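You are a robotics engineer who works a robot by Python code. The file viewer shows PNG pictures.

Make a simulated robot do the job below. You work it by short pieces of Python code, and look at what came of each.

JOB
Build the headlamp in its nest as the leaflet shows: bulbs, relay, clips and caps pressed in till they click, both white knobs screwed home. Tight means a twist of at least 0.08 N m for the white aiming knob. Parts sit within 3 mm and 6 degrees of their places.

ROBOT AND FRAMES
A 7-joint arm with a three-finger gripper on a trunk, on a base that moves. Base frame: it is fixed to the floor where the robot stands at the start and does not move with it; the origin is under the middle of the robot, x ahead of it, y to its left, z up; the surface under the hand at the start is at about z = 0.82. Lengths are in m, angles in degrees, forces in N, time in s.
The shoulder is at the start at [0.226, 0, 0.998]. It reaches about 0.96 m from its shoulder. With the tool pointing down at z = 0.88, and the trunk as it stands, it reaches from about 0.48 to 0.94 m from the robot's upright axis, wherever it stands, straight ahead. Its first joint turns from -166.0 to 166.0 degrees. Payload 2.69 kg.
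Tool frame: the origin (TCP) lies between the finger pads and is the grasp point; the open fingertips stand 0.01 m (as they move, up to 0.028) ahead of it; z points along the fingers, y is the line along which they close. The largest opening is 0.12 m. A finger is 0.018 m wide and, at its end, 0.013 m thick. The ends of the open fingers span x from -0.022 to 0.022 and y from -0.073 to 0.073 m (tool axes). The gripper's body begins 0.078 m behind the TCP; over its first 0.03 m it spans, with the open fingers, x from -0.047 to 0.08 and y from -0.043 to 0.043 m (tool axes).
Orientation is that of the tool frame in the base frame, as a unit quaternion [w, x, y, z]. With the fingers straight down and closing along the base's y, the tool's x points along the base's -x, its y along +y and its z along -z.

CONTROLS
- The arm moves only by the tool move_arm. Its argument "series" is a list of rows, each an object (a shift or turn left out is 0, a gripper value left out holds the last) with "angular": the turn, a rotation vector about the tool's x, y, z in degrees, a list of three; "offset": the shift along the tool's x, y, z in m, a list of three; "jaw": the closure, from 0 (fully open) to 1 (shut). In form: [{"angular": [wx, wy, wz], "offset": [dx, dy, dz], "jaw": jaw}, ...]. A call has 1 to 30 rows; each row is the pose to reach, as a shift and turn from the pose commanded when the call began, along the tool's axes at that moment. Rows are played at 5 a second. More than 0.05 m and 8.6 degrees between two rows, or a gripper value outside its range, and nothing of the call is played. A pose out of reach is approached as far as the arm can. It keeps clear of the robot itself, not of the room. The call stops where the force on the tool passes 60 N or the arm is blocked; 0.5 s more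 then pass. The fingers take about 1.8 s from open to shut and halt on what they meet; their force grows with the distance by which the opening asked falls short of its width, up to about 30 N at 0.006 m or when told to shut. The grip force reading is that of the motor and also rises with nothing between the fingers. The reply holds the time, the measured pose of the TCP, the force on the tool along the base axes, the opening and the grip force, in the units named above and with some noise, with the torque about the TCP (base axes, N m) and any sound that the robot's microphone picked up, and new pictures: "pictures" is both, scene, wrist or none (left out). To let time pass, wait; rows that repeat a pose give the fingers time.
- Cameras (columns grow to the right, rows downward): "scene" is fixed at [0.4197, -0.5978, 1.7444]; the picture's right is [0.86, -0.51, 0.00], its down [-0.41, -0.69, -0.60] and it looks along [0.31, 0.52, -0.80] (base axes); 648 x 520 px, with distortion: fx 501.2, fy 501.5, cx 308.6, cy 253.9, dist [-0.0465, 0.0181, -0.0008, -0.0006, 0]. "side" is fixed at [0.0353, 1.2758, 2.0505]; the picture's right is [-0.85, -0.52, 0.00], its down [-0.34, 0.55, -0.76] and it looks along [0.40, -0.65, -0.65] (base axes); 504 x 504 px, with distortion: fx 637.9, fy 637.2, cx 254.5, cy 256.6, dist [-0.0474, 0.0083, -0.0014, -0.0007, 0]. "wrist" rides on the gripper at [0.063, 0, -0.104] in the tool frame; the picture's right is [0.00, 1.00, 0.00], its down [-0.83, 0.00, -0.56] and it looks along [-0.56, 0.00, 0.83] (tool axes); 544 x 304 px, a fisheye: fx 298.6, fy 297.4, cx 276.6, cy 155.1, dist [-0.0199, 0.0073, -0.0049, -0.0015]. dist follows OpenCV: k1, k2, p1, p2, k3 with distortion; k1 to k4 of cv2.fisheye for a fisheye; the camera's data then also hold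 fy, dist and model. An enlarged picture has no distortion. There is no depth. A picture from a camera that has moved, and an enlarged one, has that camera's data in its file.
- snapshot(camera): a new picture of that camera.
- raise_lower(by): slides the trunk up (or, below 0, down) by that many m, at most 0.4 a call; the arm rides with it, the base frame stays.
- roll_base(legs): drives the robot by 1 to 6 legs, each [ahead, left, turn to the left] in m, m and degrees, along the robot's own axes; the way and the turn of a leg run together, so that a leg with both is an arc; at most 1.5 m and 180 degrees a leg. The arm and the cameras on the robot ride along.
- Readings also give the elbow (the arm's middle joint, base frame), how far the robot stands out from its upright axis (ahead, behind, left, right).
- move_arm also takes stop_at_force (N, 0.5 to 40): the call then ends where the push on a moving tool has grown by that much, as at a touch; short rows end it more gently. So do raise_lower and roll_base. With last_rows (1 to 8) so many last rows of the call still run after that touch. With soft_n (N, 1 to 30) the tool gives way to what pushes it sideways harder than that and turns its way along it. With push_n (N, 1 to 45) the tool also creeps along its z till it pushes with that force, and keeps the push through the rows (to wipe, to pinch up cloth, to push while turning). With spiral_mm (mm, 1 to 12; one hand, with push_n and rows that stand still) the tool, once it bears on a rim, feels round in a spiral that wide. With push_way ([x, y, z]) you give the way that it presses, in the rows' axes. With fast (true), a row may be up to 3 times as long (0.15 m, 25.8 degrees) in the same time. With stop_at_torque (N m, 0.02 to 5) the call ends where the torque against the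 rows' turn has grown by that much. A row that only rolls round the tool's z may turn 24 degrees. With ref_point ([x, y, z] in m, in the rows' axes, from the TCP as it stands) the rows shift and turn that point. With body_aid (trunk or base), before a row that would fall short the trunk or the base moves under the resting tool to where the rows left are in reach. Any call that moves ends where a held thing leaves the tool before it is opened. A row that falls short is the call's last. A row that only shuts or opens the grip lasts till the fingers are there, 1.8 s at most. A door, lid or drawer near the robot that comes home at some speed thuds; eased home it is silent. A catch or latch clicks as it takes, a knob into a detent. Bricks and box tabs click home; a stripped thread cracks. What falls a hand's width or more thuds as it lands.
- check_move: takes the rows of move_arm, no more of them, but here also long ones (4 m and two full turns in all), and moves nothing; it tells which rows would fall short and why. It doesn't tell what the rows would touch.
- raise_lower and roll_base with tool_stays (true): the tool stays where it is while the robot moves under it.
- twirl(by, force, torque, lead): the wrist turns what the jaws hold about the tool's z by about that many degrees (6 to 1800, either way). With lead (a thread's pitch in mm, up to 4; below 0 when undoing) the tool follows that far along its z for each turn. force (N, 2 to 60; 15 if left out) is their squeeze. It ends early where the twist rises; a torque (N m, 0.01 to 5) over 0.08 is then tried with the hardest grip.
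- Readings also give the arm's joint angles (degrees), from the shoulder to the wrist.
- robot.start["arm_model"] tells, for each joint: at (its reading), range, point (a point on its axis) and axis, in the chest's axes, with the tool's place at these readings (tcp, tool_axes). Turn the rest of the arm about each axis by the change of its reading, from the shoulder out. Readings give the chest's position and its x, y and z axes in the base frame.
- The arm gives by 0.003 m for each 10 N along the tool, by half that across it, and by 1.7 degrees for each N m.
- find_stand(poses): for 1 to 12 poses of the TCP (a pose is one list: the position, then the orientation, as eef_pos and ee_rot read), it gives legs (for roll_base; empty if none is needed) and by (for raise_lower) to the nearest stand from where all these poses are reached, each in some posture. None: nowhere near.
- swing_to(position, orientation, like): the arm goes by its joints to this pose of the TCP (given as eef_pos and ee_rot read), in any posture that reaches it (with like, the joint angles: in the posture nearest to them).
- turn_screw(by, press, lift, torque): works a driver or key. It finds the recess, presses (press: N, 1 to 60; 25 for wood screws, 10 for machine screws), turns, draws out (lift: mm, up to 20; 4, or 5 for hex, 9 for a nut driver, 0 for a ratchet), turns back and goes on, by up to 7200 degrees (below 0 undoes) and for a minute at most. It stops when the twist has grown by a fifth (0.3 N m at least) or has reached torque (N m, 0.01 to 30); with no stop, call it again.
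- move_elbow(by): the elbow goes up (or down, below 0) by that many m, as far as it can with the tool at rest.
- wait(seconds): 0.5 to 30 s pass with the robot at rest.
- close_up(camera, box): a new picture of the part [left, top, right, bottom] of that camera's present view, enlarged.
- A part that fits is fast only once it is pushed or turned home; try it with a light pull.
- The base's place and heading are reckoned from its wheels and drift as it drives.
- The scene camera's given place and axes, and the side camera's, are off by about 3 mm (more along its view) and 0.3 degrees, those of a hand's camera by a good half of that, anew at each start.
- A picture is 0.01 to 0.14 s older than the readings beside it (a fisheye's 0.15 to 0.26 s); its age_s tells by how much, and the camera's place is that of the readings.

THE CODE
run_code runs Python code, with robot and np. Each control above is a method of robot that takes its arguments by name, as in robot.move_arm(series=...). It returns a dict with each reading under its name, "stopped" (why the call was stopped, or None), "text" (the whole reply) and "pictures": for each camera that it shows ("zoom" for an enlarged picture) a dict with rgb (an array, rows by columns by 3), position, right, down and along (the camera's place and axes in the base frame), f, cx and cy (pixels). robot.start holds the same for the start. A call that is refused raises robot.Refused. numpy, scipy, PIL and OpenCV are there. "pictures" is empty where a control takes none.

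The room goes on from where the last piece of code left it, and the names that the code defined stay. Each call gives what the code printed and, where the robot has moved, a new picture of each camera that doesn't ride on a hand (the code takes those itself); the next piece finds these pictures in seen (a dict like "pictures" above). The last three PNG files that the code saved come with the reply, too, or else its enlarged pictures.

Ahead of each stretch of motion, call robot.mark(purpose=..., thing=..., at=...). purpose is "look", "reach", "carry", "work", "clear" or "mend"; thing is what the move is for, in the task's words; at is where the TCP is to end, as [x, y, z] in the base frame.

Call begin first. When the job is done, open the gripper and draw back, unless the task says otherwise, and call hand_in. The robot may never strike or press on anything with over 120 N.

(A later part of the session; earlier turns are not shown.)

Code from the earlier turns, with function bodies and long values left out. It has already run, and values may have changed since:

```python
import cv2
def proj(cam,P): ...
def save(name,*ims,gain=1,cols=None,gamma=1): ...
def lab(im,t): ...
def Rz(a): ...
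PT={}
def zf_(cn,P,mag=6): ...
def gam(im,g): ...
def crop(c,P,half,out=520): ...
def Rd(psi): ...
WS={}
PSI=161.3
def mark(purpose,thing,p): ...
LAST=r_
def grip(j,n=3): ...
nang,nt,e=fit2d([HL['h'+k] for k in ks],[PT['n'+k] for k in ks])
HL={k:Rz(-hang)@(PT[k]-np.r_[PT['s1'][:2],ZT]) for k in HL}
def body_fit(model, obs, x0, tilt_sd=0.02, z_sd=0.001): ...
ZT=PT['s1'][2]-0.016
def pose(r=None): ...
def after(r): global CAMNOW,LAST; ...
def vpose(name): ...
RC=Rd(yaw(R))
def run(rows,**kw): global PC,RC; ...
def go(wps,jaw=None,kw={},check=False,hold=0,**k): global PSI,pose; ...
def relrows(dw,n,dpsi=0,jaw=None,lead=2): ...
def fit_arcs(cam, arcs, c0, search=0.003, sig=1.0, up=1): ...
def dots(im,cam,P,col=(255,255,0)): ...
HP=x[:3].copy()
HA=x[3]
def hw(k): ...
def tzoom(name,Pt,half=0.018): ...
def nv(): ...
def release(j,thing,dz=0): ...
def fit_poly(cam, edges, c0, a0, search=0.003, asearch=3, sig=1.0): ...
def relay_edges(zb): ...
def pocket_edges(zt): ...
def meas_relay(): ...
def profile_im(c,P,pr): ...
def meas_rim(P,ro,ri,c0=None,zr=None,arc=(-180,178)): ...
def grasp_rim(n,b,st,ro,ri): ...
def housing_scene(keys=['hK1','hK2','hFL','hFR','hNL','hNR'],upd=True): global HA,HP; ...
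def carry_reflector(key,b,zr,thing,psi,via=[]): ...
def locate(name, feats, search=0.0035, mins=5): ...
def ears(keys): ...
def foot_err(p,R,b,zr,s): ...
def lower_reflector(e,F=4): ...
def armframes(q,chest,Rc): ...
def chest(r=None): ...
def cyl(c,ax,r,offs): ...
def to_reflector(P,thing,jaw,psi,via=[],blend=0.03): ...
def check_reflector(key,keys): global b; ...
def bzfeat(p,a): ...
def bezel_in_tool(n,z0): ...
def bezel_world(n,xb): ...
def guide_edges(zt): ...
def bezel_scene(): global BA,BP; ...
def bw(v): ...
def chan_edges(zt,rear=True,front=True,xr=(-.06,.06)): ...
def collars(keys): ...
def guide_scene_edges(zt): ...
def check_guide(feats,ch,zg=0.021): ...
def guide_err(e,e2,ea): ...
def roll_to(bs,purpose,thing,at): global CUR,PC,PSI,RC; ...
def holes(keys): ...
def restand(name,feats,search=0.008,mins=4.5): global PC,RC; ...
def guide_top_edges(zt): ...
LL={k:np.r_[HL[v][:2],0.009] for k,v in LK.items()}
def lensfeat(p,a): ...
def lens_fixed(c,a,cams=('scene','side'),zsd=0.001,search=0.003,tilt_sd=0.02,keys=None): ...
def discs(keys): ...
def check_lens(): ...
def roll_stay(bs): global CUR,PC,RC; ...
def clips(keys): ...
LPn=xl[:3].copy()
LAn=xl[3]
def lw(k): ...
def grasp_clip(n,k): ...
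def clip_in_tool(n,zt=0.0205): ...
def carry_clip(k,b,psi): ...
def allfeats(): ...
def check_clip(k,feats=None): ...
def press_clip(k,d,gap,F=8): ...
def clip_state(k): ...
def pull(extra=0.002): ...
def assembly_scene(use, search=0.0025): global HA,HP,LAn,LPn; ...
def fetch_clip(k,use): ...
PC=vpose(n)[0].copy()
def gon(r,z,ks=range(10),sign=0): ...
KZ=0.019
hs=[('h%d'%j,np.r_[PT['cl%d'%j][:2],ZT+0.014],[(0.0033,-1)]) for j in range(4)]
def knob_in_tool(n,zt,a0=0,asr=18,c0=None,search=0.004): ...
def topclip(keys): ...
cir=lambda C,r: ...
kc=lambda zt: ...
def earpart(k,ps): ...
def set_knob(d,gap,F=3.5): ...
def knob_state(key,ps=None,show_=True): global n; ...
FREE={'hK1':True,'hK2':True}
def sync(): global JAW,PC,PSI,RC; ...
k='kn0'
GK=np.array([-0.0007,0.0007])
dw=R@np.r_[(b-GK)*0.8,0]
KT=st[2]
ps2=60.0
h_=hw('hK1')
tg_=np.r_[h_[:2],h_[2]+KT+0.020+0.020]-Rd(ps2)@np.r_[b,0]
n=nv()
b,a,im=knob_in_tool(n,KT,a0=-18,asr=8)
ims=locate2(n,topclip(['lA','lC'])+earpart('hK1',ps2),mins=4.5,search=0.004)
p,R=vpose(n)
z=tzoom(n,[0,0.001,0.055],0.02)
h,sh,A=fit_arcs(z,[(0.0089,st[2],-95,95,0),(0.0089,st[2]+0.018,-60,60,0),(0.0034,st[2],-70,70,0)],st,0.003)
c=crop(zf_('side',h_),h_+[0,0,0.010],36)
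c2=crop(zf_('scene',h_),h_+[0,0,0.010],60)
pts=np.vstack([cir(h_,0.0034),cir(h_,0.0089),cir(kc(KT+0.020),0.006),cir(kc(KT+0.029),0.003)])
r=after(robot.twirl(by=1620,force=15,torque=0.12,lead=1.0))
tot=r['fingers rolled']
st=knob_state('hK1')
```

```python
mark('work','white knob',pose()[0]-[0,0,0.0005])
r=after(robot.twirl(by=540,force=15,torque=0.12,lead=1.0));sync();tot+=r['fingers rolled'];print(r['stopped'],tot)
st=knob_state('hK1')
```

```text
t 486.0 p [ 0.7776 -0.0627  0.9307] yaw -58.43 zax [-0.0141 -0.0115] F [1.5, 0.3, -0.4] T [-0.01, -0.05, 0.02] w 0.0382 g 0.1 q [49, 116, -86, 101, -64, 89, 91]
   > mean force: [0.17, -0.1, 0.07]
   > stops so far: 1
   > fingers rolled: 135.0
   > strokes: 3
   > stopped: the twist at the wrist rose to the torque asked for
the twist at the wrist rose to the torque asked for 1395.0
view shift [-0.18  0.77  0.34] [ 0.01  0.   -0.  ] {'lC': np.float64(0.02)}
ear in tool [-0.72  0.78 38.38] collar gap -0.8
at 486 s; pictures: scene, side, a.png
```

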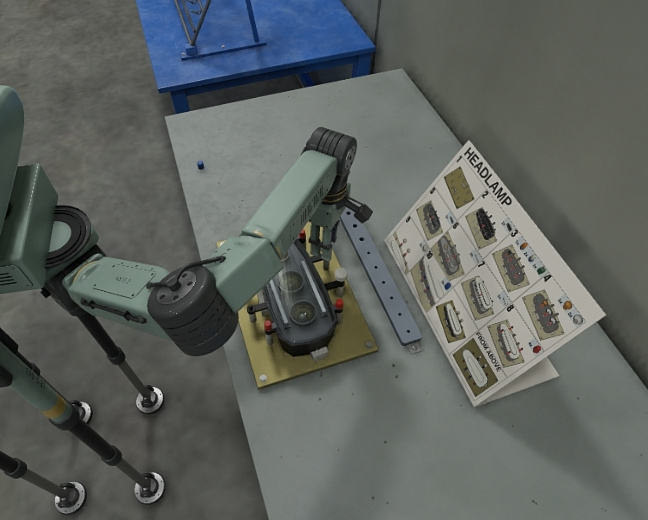

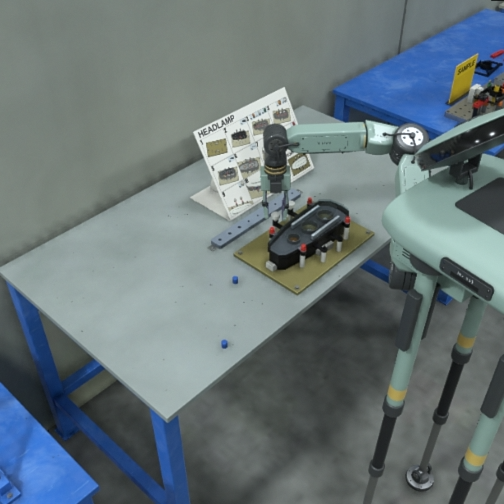

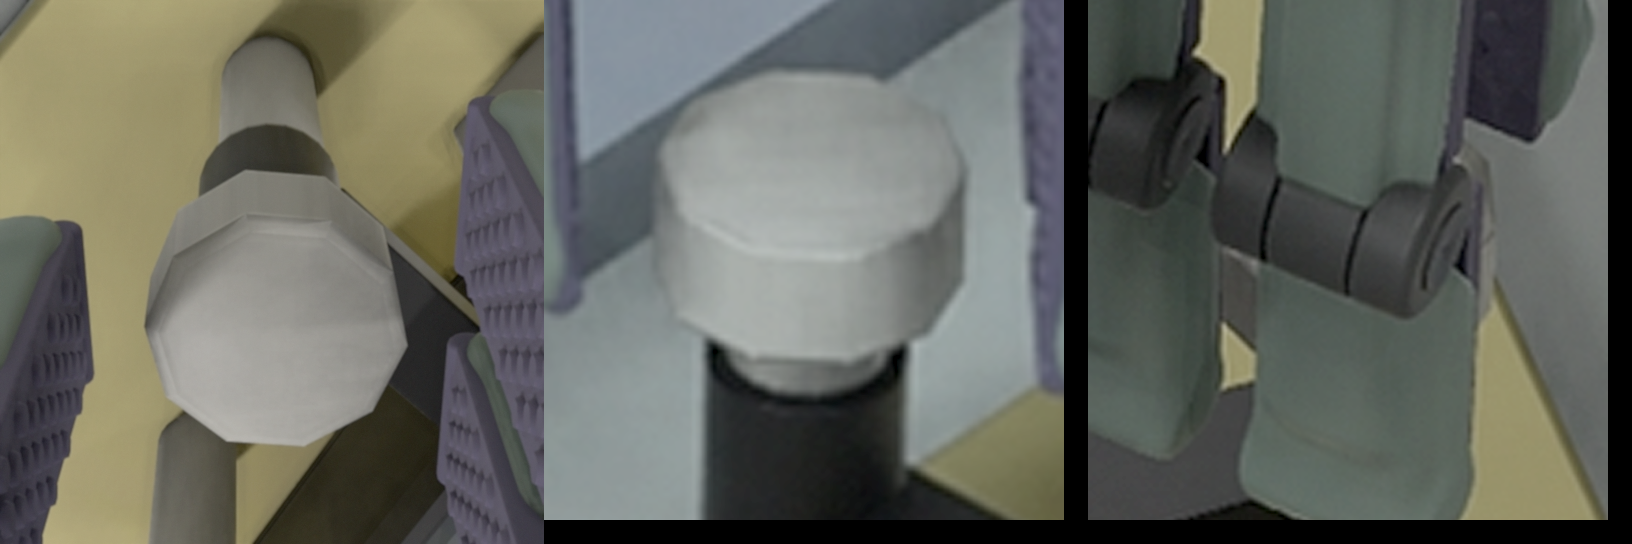

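```python
FREE['hK1']=False
def ortho(cam,zh,x0,x1,y0,y1,s=5):
    xs=np.arange(x0,x1,1/s);ys=np.arange(y1,y0,-1/s);X,Y=np.meshgrid(xs,ys)
    P=HP+(np.stack([X,Y,0*X+zh],-1).reshape(-1,3)/1000)@Rz(HA).T
    m=proj(cam,P).reshape(*X.shape,2).astype(np.float32)
    im=gam(cv2.remap(cam['rgb'],m[...,0],m[...,1],cv2.INTER_CUBIC),.6).copy()
    f=lambda x,y:(int((x-x0)*s),int((y1-y)*s))
    for k_ in('hC1','hC2'):
        x,y=HL[k_][:2]*1000
        for rr in(7,22,26):cv2.circle(im,f(x,y),rr*s,(255,255,0),1)
    return im
mid=hw([0.007,0.07,0.06])
o1=ortho(zf_('scene',mid,5),64,-70,85,35,120);o2=ortho(zf_('side',mid,6),64,-70,85,35,120)
save('a.png',o1,o2,cols=2)
ims=[]
for k_ in('cap0','cap1'):
    print(k_,PT[k_])
    for cn in('scene','side'):
        z=zf_(cn,PT[k_]);c=crop(z,PT[k_]-[0,0,0.008],40,400)
        ims.append(dots(gam(c['rgb'],.6),c,np.vstack([cir(PT[k_],0.007),cir(np.r_[PT[k_][:2],ZT],0.007)])))
save('b.png',*ims,cols=4)
```

```text
cap0 [0.77304736 0.16776582 0.83850924]
cap1 [0.66689482 0.38560173 0.83850673]
at 486 s; pictures: a.png, b.png
```

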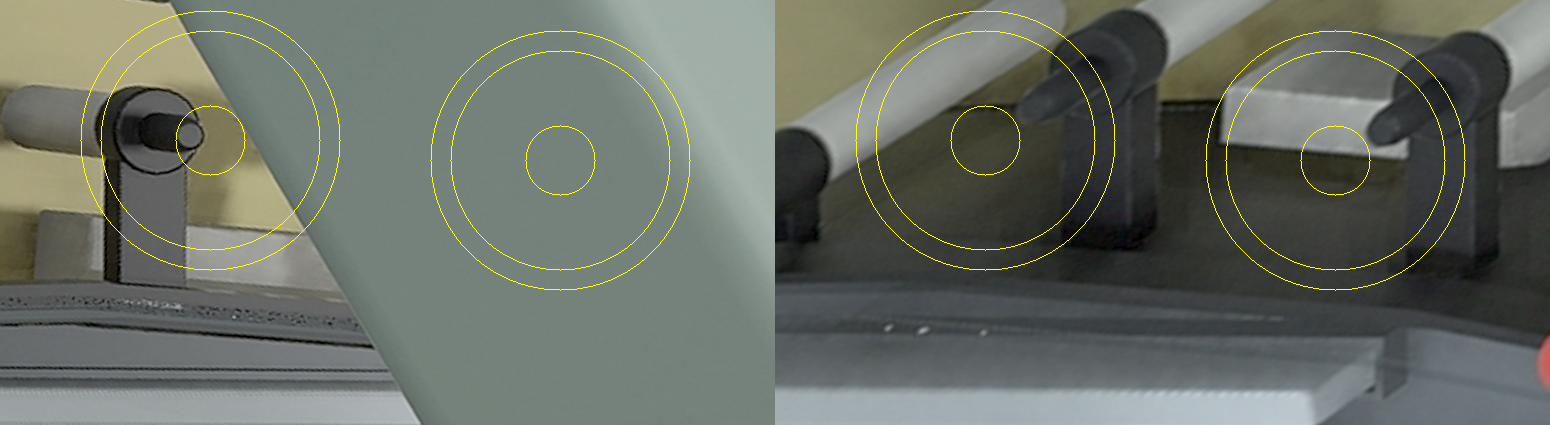

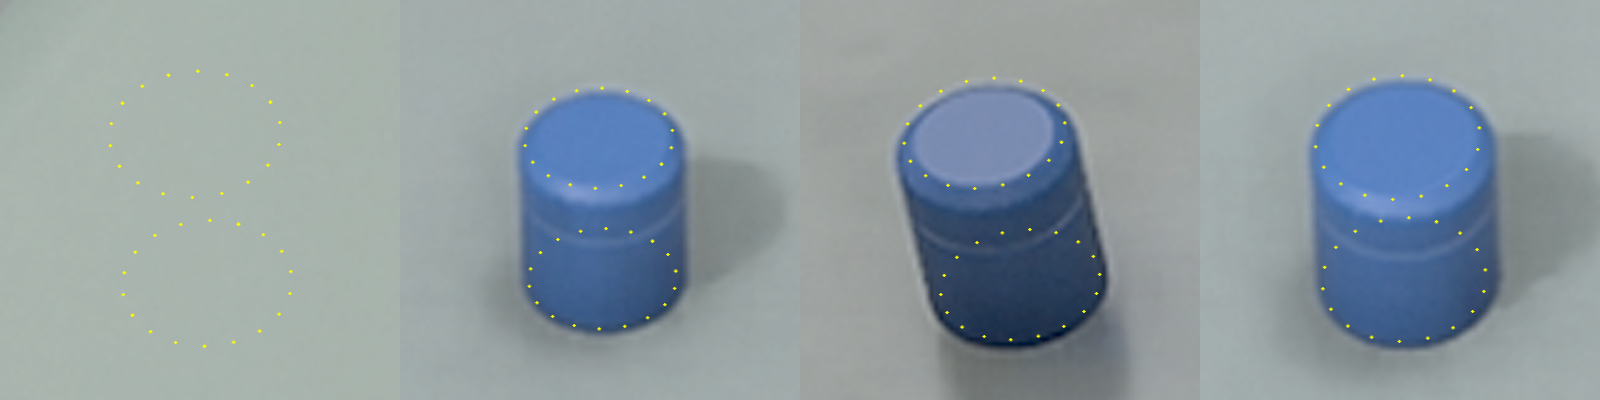

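```python
CH=0.0175;CZ=0.0185;psc=-12.0;GP=np.array([-0.001,0.0011])
def cap_in_tool(n,zt,c0=None,search=0.004):
    z=tzoom(n,[0,0.001,zt+0.007],0.018)
    c0=GP if c0 is None else c0
    b,sb,A=fit_arcs(z,[(0.0062,zt,-180,178),(0.0078,zt+0.0015,125,235),(0.0078,zt+CH,-50,50)],c0,search)
    b1,s1_,_=fit_arcs(z,[(0.0078,zt+CH,-50,50)],b,0.0015);b2,s2_,_=fit_arcs(z,[(0.0062,zt,-180,178),(0.0078,zt+0.0015,125,235)],b,0.0015)
    print('cap',(b*1000).round(2),round(sb,1),'bottom',(b1*1000).round(2),'top',(b2*1000).round(2));return b,dots(gam(z['rgb'],.7),z,A)
def reach_cap(k,zup=0.962):
    P=np.r_[PT[k][:2],ZT+CH];tg_=np.r_[P[:2],P[2]+0.036]-Rd(psc)@np.r_[GP,0]
    mark('reach','blue cap',np.r_[tg_[:2],P[2]+CZ])
    mid_=PC[:2]+(tg_[:2]-PC[:2])*0.6
    r=go([(np.r_[PC[:2],zup],PSI),(np.r_[mid_,zup],PSI+(psc-PSI)*0.6),(np.r_[tg_[:2],0.91],psc),(tg_,psc)],jaw=0.76,jawspan=(0.3,0.7),blend=0.025,hold=2,check=True);assert r is not None
    n=nv();p,R=vpose(n);st=R.T@(P-p);print('pred',(st*1000).round(2))
    b,im=cap_in_tool(n,st[2],st[:2]);return n,st,b,im
n,st,b,im=reach_cap('cap0')
ims0=assembly_scene([(c_,k_) for c_ in('scene','side') for k_ in('hC1','hC2')]) if False else []
P=np.r_[PT['cap0'][:2],ZT+CH]
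save('a.png',im,gam(crop(zf_('side',P),P,80)['rgb'],.7),WS[n]['rgb'],cols=3)
```

```text
12 every row is in reach
t 488.5 p [0.7738 0.1689 0.8726] yaw -11.60 zax [-0.0026  0.    ] F [-0.3, -0.5, 0.3] T [0.01, 0.02, 0.0] w 0.0286 g 0.1 q [22, 106, -85, 107, -74, 90, 77]
   > mean force: [0.21, -0.03, 0.15]
   > stops so far: 1
   meas-cmd [-0.5  0.3 -1.4] [0.   0.15 0.4 ]
pred [-0.4   1.26 34.61]
cap [0.52 1.38] 3.7 bottom [1.2  2.04] top [0.33 1.63]
at 489 s; pictures: scene, side, a.png
```

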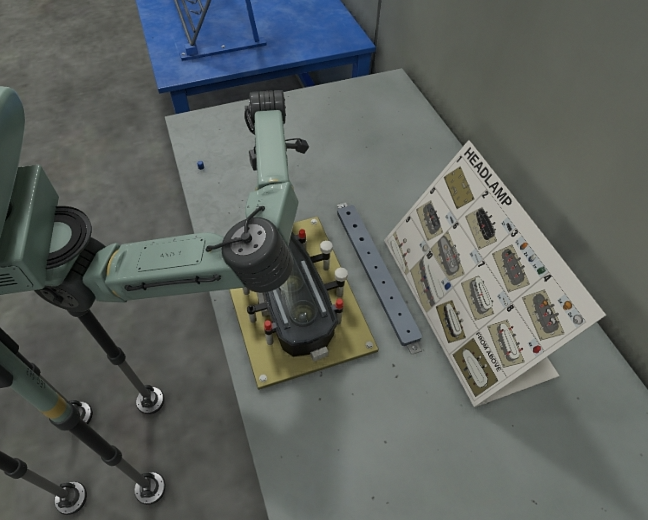

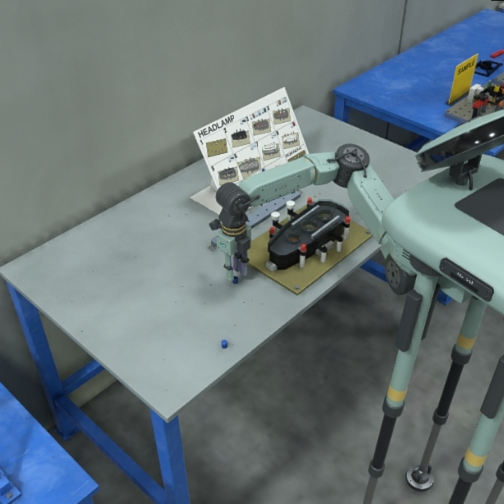

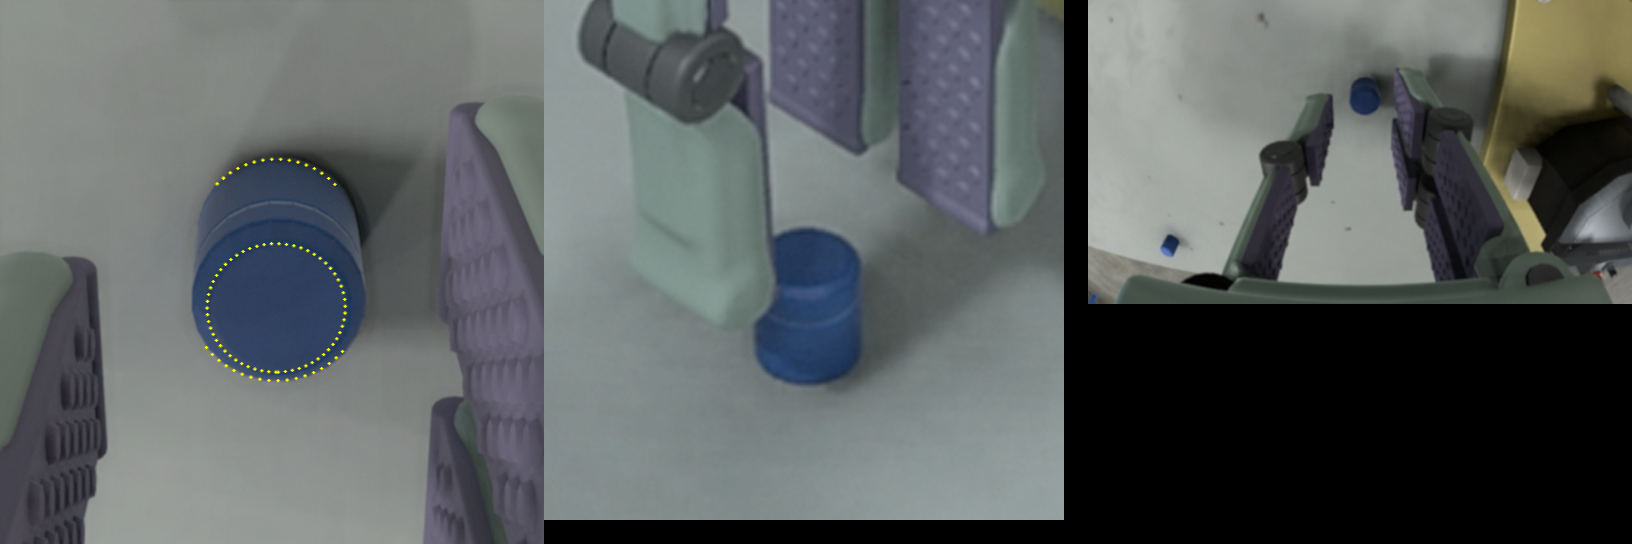

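```python
def cap_in_tool(n,zt,c0=None,search=0.003):
    z=tzoom(n,[0,0.001,zt+0.007],0.018)
    c0=GP if c0 is None else c0
    top=[(0.0078,zt+0.0015,115,245),(0.0078,zt+0.0015,-60,60)];bot=[(0.0078,zt+CH,-55,55)]
    b,sb,A=fit_arcs(z,top+bot,c0,search)
    b1,s1_,_=fit_arcs(z,bot,b,0.0015);b2,s2_,_=fit_arcs(z,top[:1],b,0.0015)
    print('cap',(b*1000).round(2),round(sb,1),'bottom',(b1*1000).round(2),'top',(b2*1000).round(2));return b,dots(gam(z['rgb'],.7),z,A)
def grasp_cap(st,b):
    R=pose()[1];dw=R@np.r_[(b-GP)*0.8,0];dw[2]=-(st[2]-CZ)
    run(relrows(dw,4));grip(1.0);assert 0.011<LAST['gripper_width']<0.018
    n=nv();zt=pose()[0][2]-ZT-CH;print('top in tool',zt)
    b,im=cap_in_tool(n,zt);return n,zt,b,im
n,CT,b,im=grasp_cap(st,np.array([0.0004,0.0016]))
save('a.png',im,gam(crop(zf_('side',P),P,60)['rgb'],.7),cols=2)
```

```text
t 489.6 p [0.7751 0.1691 0.8576] yaw -11.66 zax [-0.003 -0.001] F [-0.2, 0.1, 1.0] T [0.01, 0.04, -0.01] w 0.0286 g 0.1 q [22, 104, -86, 107, -75, 89, 77]
   > stops so far: 1
   meas-cmd [-0.1  1.   0. ] [-0.06  0.15  0.28]
t 491.0 p [0.7751 0.1691 0.8577] yaw -11.66 zax [-0.0028 -0.001 ] F [0.0, 0.1, 0.5] T [0.0, -0.01, -0.01] w 0.015 g 30.1 q [22, 104, -87, 107, -75, 89, 77]
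   > mean force: [-0.08, 0.23, 0.07]
   > stops so far: 1
   meas-cmd [-0.1  0.8  0.1] [-0.05  0.12  0.24]
top in tool 0.019709670067432808
cap [-0.31  1.16] 4.9 bottom [-0.1   1.33] top [-0.49  1.2 ]
at 491 s; pictures: scene, side, a.png
```

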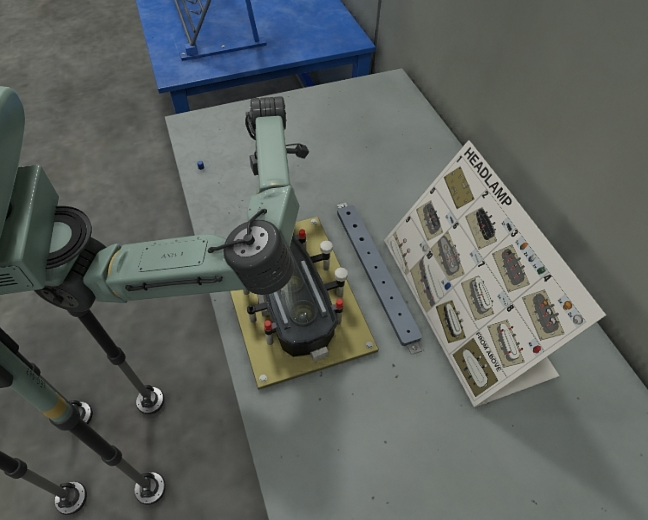

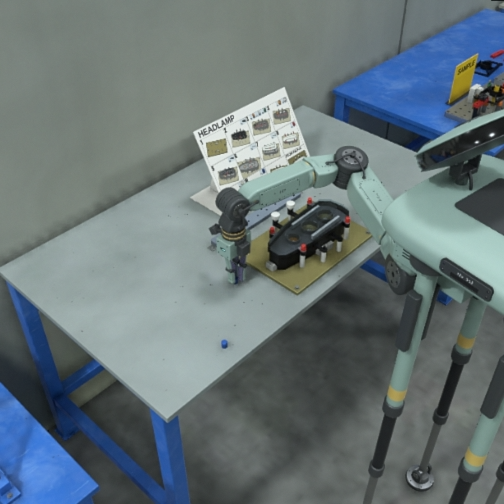

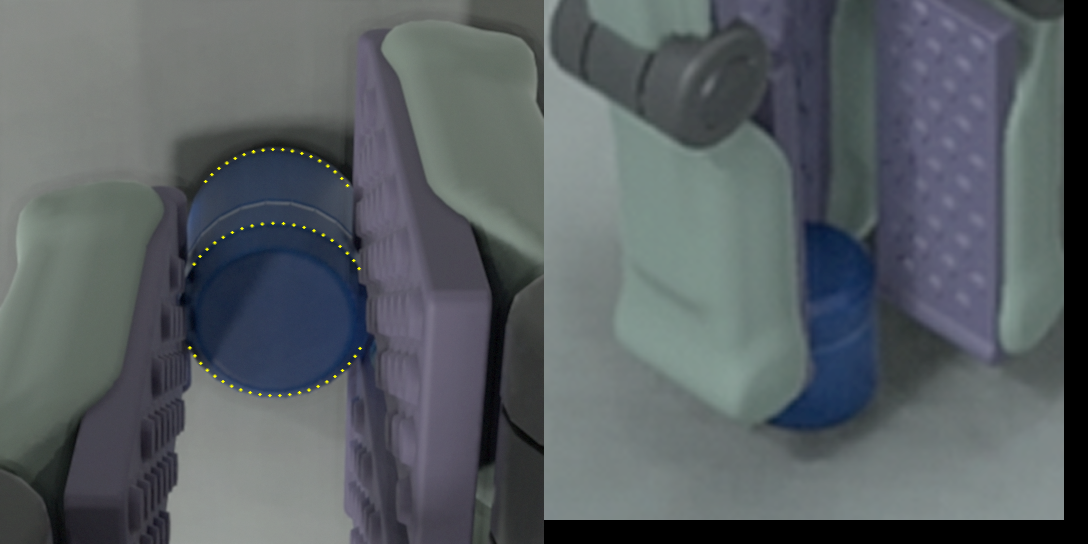

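```python
def carry_cap(key,b):
    h_=hw(key);tg_=np.r_[h_[:2],h_[2]+CT+CH+0.018]-Rd(psc)@np.r_[b,0]
    mark('carry','blue cap',np.r_[tg_[:2],h_[2]+CT+CH])
    q=PC[:2]+(tg_[:2]-PC[:2])/np.linalg.norm(tg_[:2]-PC[:2])*0.07
    r=go([(np.r_[PC[:2],0.90],PSI),(np.r_[q,0.968],psc),(np.r_[tg_[:2],0.968],psc),(tg_,psc)],blend=0.022,hold=3,acc=0.35,check=True);assert r is not None
def discpart(k,ps): return [(k,hw(k),[(0.0088,0,ps-90,ps-40),(0.0088,0,ps+40,ps+90)])]
carry_cap('hC2',b)
h_=hw('hC2');n=nv();b,im=cap_in_tool(n,CT)
ims=locate2(n,discs(['hC1'])+topclip(['lB','lD','lA','lC']),mins=4.5,search=0.004)
p,R=vpose(n);st=R.T@(h_-p);print('pred',(st*1000).round(2))
z=tzoom(n,[0,0.001,0.05],0.02)
c=crop(zf_('side',h_),h_+[0,0,0.014],36);c2=crop(zf_('scene',h_),h_+[0,0,0.014],60)
pts=np.vstack([cir(h_,0.0088),cir(h_+[0,0,0.011],0.003),cir(kc(CT+CH),0.0078)])
save('a.png',dots(gam(z['rgb'],.6),z,np.vstack([cir(st,0.0088)])),dots(gam(c['rgb'],.6),c,pts),dots(gam(c2['rgb'],.6),c2,pts),cols=3);save('b.png',WS[n]['rgb'],*ims,cols=3)
```

```text
17 every row is in reach
t 494.5 p [ 0.578  -0.0989  0.9332] yaw -12.10 zax [-0.0016  0.0001] F [0.3, 0.5, 0.3] T [-0.02, -0.02, 0.01] w 0.015 g 30.3 q [82, 104, -65, 132, -62, 98, 48]
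   > mean force: [-0.19, 0.04, -0.24]
   > stops so far: 1
   meas-cmd [-0.7  1.1  0.5] [ 0.01  0.09 -0.1 ]
cap [-0.41  1.21] 5.7 bottom [0.01 1.27] top [-0.51  1.22]
view shift [-0.01 -2.01 -0.05] [0.11 0.05 0.36] {'hC1': np.float64(0.27), 'lB': np.float64(0.19), 'lD': np.float64(0.1)}
pred [ 0.33  0.21 55.69]
at 495 s; pictures: scene, side, a.png, b.png
```

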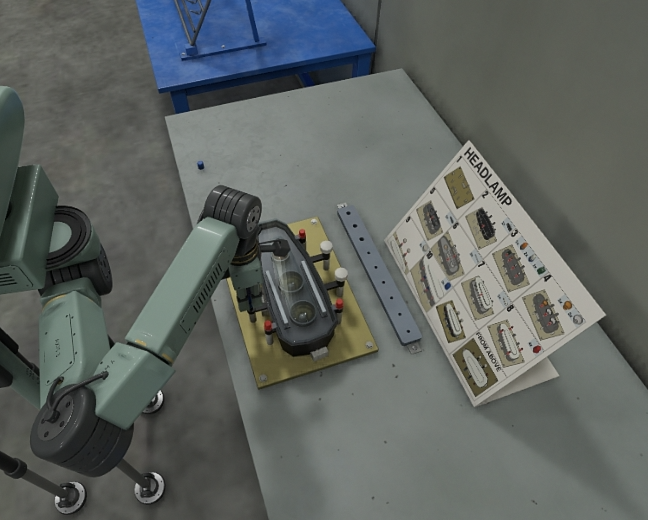

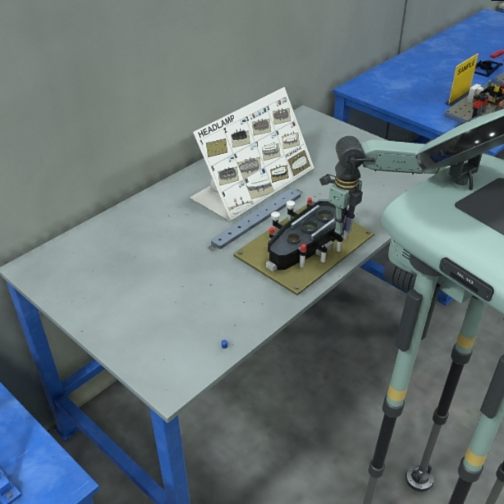

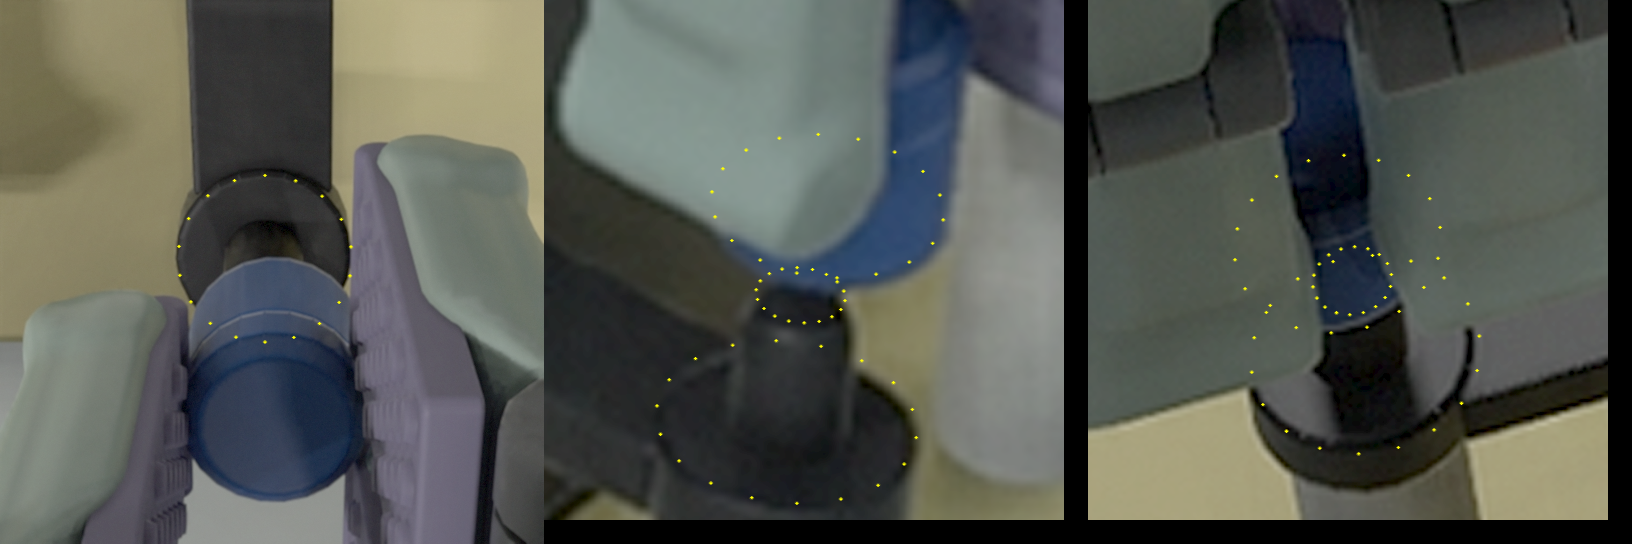

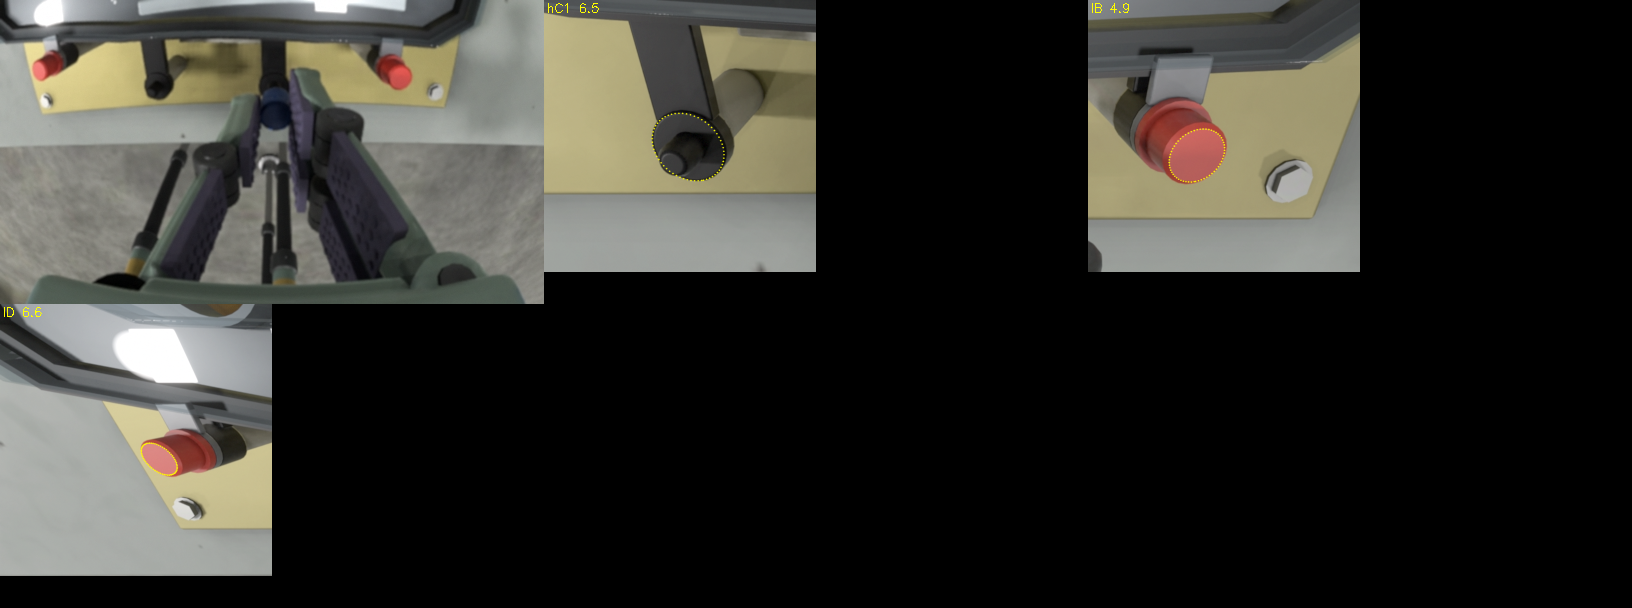

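```python
def disc_in_tool(n,st):
    z=tzoom(n,[0,0.001,0.05],0.02)
    h,sh,A=fit_arcs(z,[(0.0088,st[2],-110,90,0)],st,0.0015);print('disc',(h*1000).round(2),round(sh,1),'d',((h-b)*1000).round(2),'gap',round((st[2]-CT-CH)*1000,1));return h,dots(gam(z['rgb'],.6),z,A)
def press_cap(d,gap,F=10):
    p,R=pose();dl=R@np.r_[d*0.9,0];dl[2]=0;mark('work','blue cap',p+dl-[0,0,gap])
    rows=relrows(dl+[0,0,-0.003],3,lead=1);base_=np.array(rows[-1]['offset']);m=9
    rows+=[dict(offset=[float(x) for x in base_+RC.T@[0,0,-(gap+0.0015)*i/m]]) for i in range(1,m+1)]
    return run(rows,stop_at_force=F)
def cap_state(key):
    global n
    n=nv();locate2(n,(discs(['hC1']) if key=='hC2' else [])+topclip(['lB','lD']),mins=4.5,search=0.004);b_,im=cap_in_tool(n,CT)
    p,R=vpose(n);h_=hw(key);st=R.T@(h_-p);print('gap',round((st[2]-CT-CH)*1000,1),'d',((st[:2]-b_)*1000).round(2))
    save('a.png',im,gam(crop(zf_('side',h_),h_+[0,0,0.008],40)['rgb'],.6),gam(crop(zf_('scene',h_),h_+[0,0,0.008],60)['rgb'],.6),cols=3)
    return st[2]-CT-CH
h,im=disc_in_tool(n,st);assert np.linalg.norm(h-st[:2])<0.001
r=press_cap((h+st[:2])/2-b,st[2]-CT-CH);g_=cap_state('hC2')
```

```text
disc [1.06 0.02] 6.3 d [ 1.47 -1.19] gap 18.5
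t 497.6 p [ 0.5779 -0.0981  0.9152] yaw -12.18 zax [-0.0041  0.0016] F [-0.8, -0.2, -1.9] T [0.08, 0.06, -0.04] w 0.015 g 29.7 q [82, 103, -67, 134, -64, 96, 48]
   > heard: snap
   > stops so far: 1
   > stopped in row 12: the force on the tool changed by as much as was asked; the commanded pose now lies on the row's line, as far along as the tool got
   meas-cmd [0. 0. 0.] [ 0.09  0.22 -0.16]
view shift [ 1.29 -1.82 -0.07] [0.15 0.03 0.36] {'hC1': np.float64(0.21), 'lB': np.float64(0.19), 'lD': np.float64(0.08)}
cap [-0.34  1.14] 5.2 bottom [-0.03  1.32] top [-0.54  1.22]
gap 0.4 d [-0.24  0.27]
at 498 s; pictures: scene, side, a.png
```

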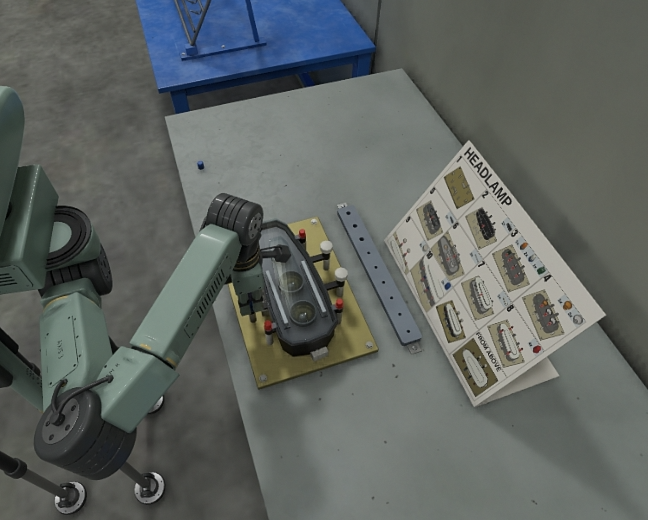

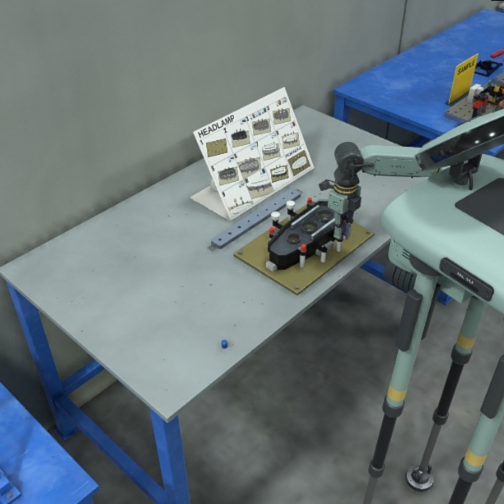

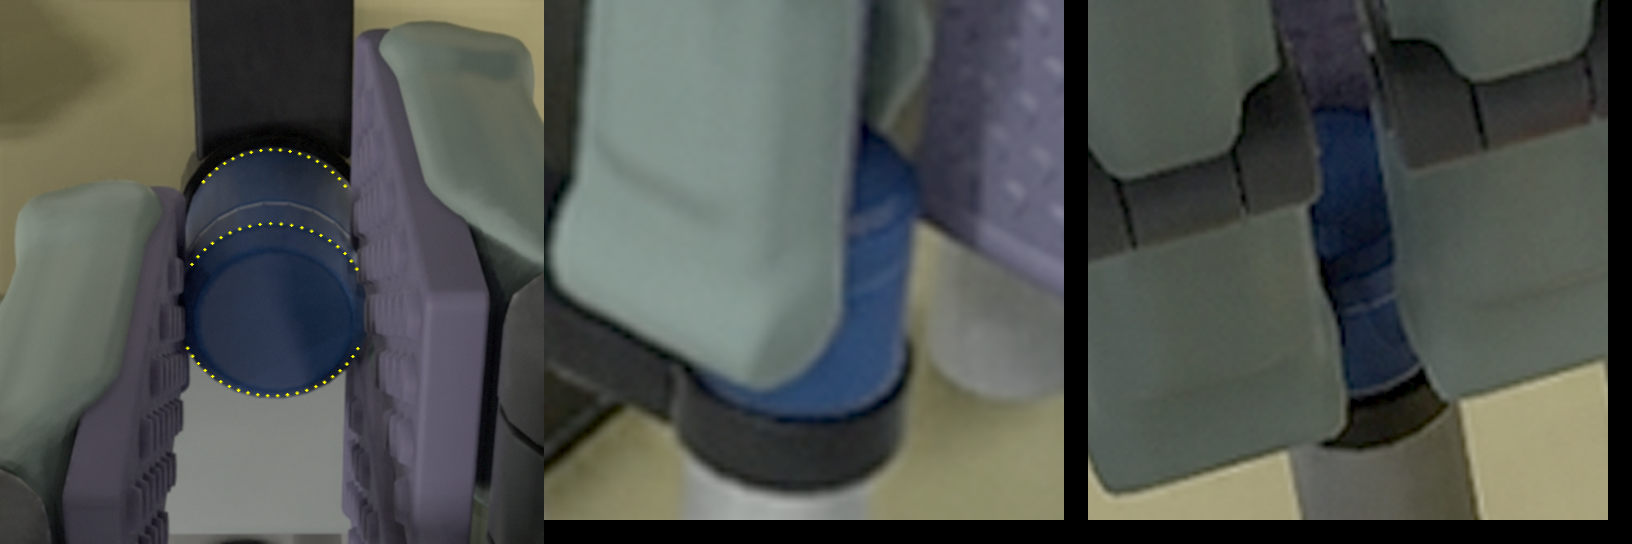

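```python
fz,f_=pull(0.001);print(fz,f_)
```

```text
t 498.5 p [ 0.578  -0.0981  0.9152] yaw -12.11 zax [-0.0042  0.0012] F [-1.3, 0.1, -2.4] T [0.08, 0.04, 0.02] w 0.015 g 30.2 q [82, 103, -67, 134, -64, 96, 48]
   > mean force: [-1.56, -0.11, -2.47]
   > stops so far: 1
   meas-cmd [ 0.1  0.1 -1. ] [ 0.05  0.19 -0.07]
-2.47 0.001
at 499 s; pictures: scene, side
```

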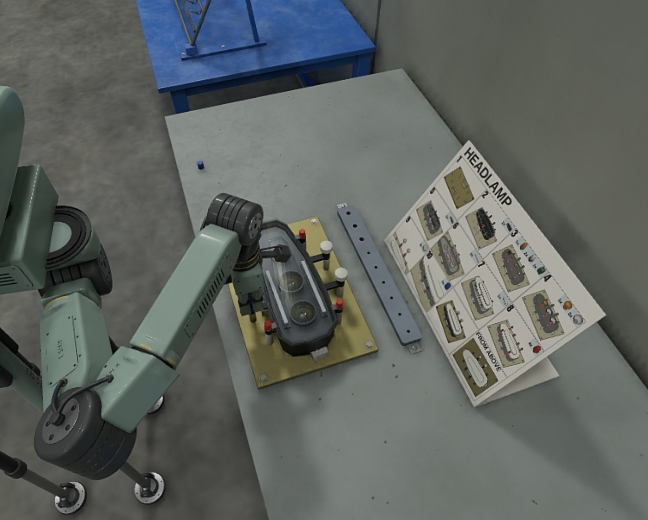

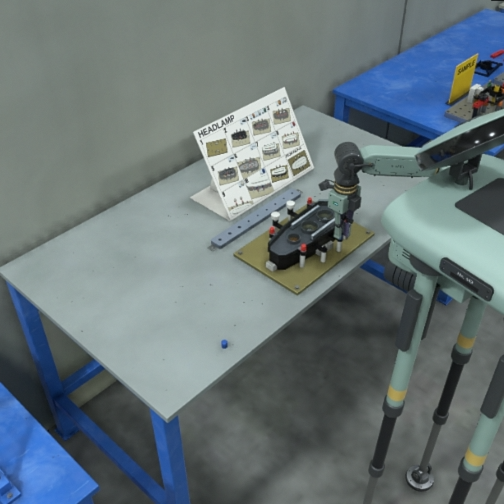

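```python
release(0.78,'blue cap',0.0008)
n,st,b,im=reach_cap('cap1')
P=np.r_[PT['cap1'][:2],ZT+CH];h2=hw('hC2')
save('a.png',im,gam(crop(zf_('side',P),P,80)['rgb'],.7),gam(crop(zf_('scene',h2),h2+[0,0,0.006],60)['rgb'],.7),cols=3)
```

```text
t 499.3 p [ 0.5793 -0.0989  0.9136] yaw -12.12 zax [-0.0029  0.0015] F [-0.3, -0.1, -0.4] T [-0.02, 0.02, 0.05] w 0.0264 g 0.1 q [81, 103, -67, 134, -64, 96, 48]
   > stops so far: 1
   meas-cmd [ 1.4 -0.8 -1.6] [ 0.06  0.09 -0.07]
19 every row is in reach
t 503.2 p [0.6689 0.3858 0.8738] yaw -11.78 zax [0.0068 0.0015] F [0.1, -0.4, 0.2] T [-0.01, 0.03, 0.0] w 0.028 g 0.2 q [-8, 108, -87, 106, -72, 88, 105]
   > mean force: [-0.22, 0.0, -0.13]
   > stops so far: 1
   meas-cmd [ 0.8 -0.7 -0.1] [ 0.09 -0.39  0.22]
pred [-2.17  0.73 35.84]
cap [-0.28  0.45] 4.7 bottom [0.36 0.92] top [-0.47  0.44]
at 503 s; pictures: scene, side, a.png
```

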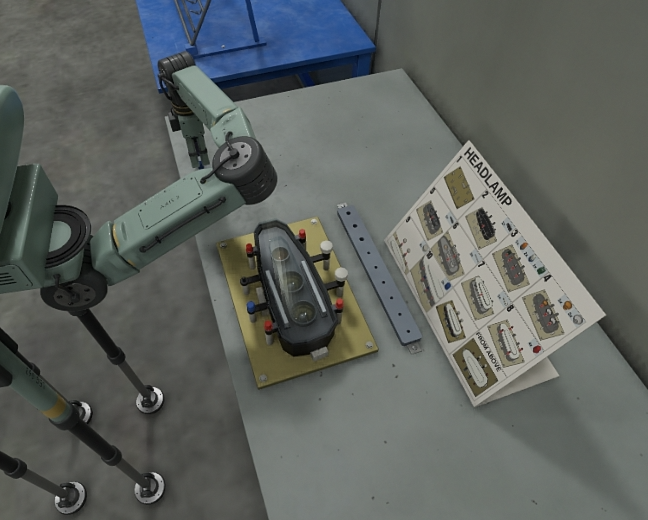

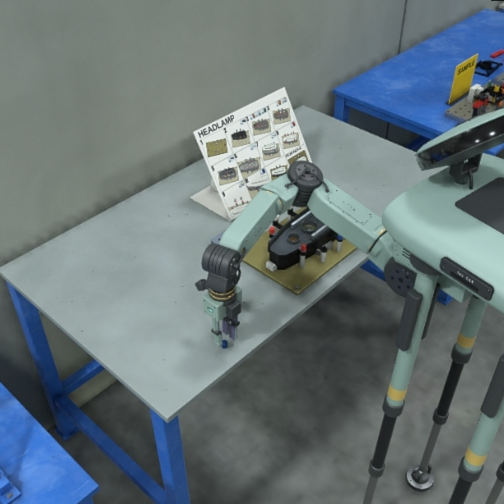

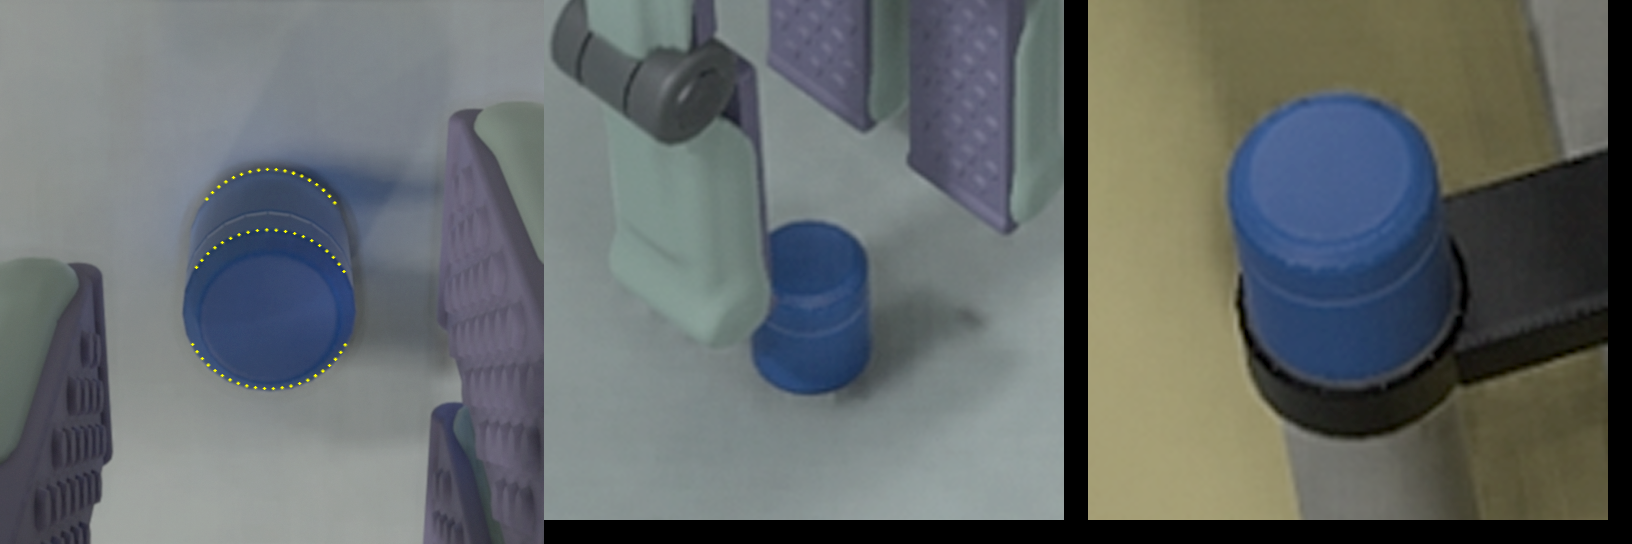

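```python
def housing_now(cams=('scene',),upd=True,capsdone=('hC2',)):
    global HP,HA,LPn,LAn
    M={};obs=[];ims=[]
    for k_ in LL:M[k_]=Rz(-HA)@(lw(k_)+[0,0,0.015]-HP)
    for k_ in('hK1','hK2'):M[k_]=HL[k_]+[0,0,0.0196]
    for k_ in('hC1','hC2'):M[k_]=HL[k_]+[0,0,CH if k_ in capsdone else 0]
    for cn in cams:
        for k_ in M:
            P=HP+Rz(HA)@M[k_];z=zf_(cn,P)
            if k_[:2]=='hK':bb,_,sb,A=fit_poly(z,gon(0.0135,P[2]),P,0,search=0.002,asearch=18)
            else:bb,sb,A=fit_arcs(z,[(0.0055 if k_[0]=='l' else 0.0062 if k_ in capsdone else 0.0086,P[2],-180,177)],P,0.002)
            C=np.r_[bb,P[2]];z2=crop(z,P,50,200);ims.append(lab(dots(gam(z2['rgb'],.7),z2,A[::3]),'%s %.1f'%(k_,sb)))
            if sb>3.5:obs.append((k_,dict(o=z['position'],dir=(C-z['position'])/np.linalg.norm(C-z['position']))))
    for it in range(4):
        x,e=body_fit(M,obs,np.r_[HP,HA],z_sd=1e-5,tilt_sd=1e-4)
        if e.max()>0.5 and len(obs)>4:obs.pop(int(np.argmax(e)))
        else:break
    print('housing',x[:2].round(4),round(x[3],2),'off nominal',((x[:2]-nt[:2])*1000).round(2),round(x[3]-nang,2),{o[0]+str(i):round(float(v),2) for i,(o,v) in enumerate(zip(obs,e))})
    if upd and e.max()<0.6:
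        rel=Rz(-HA)@(LPn-HP);LAn+=x[3]-HA;HP=x[:3].copy();HA=x[3];LPn=HP+Rz(HA)@rel
    return ims
ims0=housing_now()
n,CT,b,im=grasp_cap(st,b)
assert np.linalg.norm(b-GP)<0.003
carry_cap('hC1',b)
h_=hw('hC1');n=nv();b,im=cap_in_tool(n,CT)
ims=locate2(n,topclip(['lB','lD'])+[('c2',hw('hC2')+[0,0,CH],[(0.0062,0)])],mins=4.3,search=0.004)
p,R=vpose(n);st=R.T@(h_-p);print('pred',(st*1000).round(2))
h,im2=disc_in_tool(n,st)
c=crop(zf_('side',h_),h_+[0,0,0.014],36)
pts=np.vstack([cir(h_,0.0088),cir(h_+[0,0,0.011],0.003),cir(kc(CT+CH),0.0078)])
save('a.png',im,im2,dots(gam(c['rgb'],.6),c,pts),cols=3);save('b.png',*ims0,cols=4)
```

```text
housing [ 0.6738 -0.0904] 78.9 off nominal [-0.51  0.66] 0.68 {'lA0': 0.23, 'lB1': 0.14, 'lC2': 0.13, 'lD3': 0.14, 'hK14': 0.17, 'hK25': 0.11, 'hC16': 0.17}
t 504.4 p [0.6687 0.3853 0.8554] yaw -11.93 zax [0.0064 0.0005] F [0.3, -0.3, 0.2] T [0.0, 0.0, 0.01] w 0.028 g 0.1 q [-8, 107, -89, 106, -74, 86, 106]
   > stops so far: 1
   meas-cmd [-0.2 -1.5 -1.2] [ 0.01 -0.31  0.04]
t 505.8 p [0.6684 0.3851 0.8568] yaw -11.85 zax [0.0055 0.0001] F [0.3, -0.7, 1.2] T [0.01, -0.02, 0.01] w 0.0146 g 30.3 q [-8, 107, -89, 106, -74, 86, 106]
   > mean force: [0.08, 0.2, 0.51]
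   > stops so far: 1
   meas-cmd [-0.5 -1.3  0.4] [-0.01 -0.21  0.11]
top in tool 0.018811542844557952
cap [-0.72  1.28] 5.0 bottom [-0.69  1.41] top [-1.03  1.3 ]
19 every row is in reach
t 509.7 p [ 0.5974 -0.0307  0.9319] yaw -11.86 zax [-0.006  -0.0039] F [0.6, 0.4, 0.1] T [0.02, 0.0, 0.0] w 0.0146 g 30.2 q [69, 103, -64, 134, -62, 99, 62]
   > mean force: [-0.16, 0.13, -0.24]
   > stops so far: 1
   meas-cmd [1.  0.5 0.2] [-0.22  0.34  0.14]
cap [-0.67  1.31] 6.1 bottom [-0.58  1.4 ] top [-0.95  1.3 ]
view shift [ 0.72 -0.2   0.48] [-0.02 -0.    0.  ] {'lB': np.float64(0.02), 'lD': np.float64(0.02)}
pred [-2.07  1.61 54.98]
disc [-1.14  1.37] 5.3 d [-0.47  0.06] gap 18.7
at 510 s; pictures: scene, side, a.png, b.png
```

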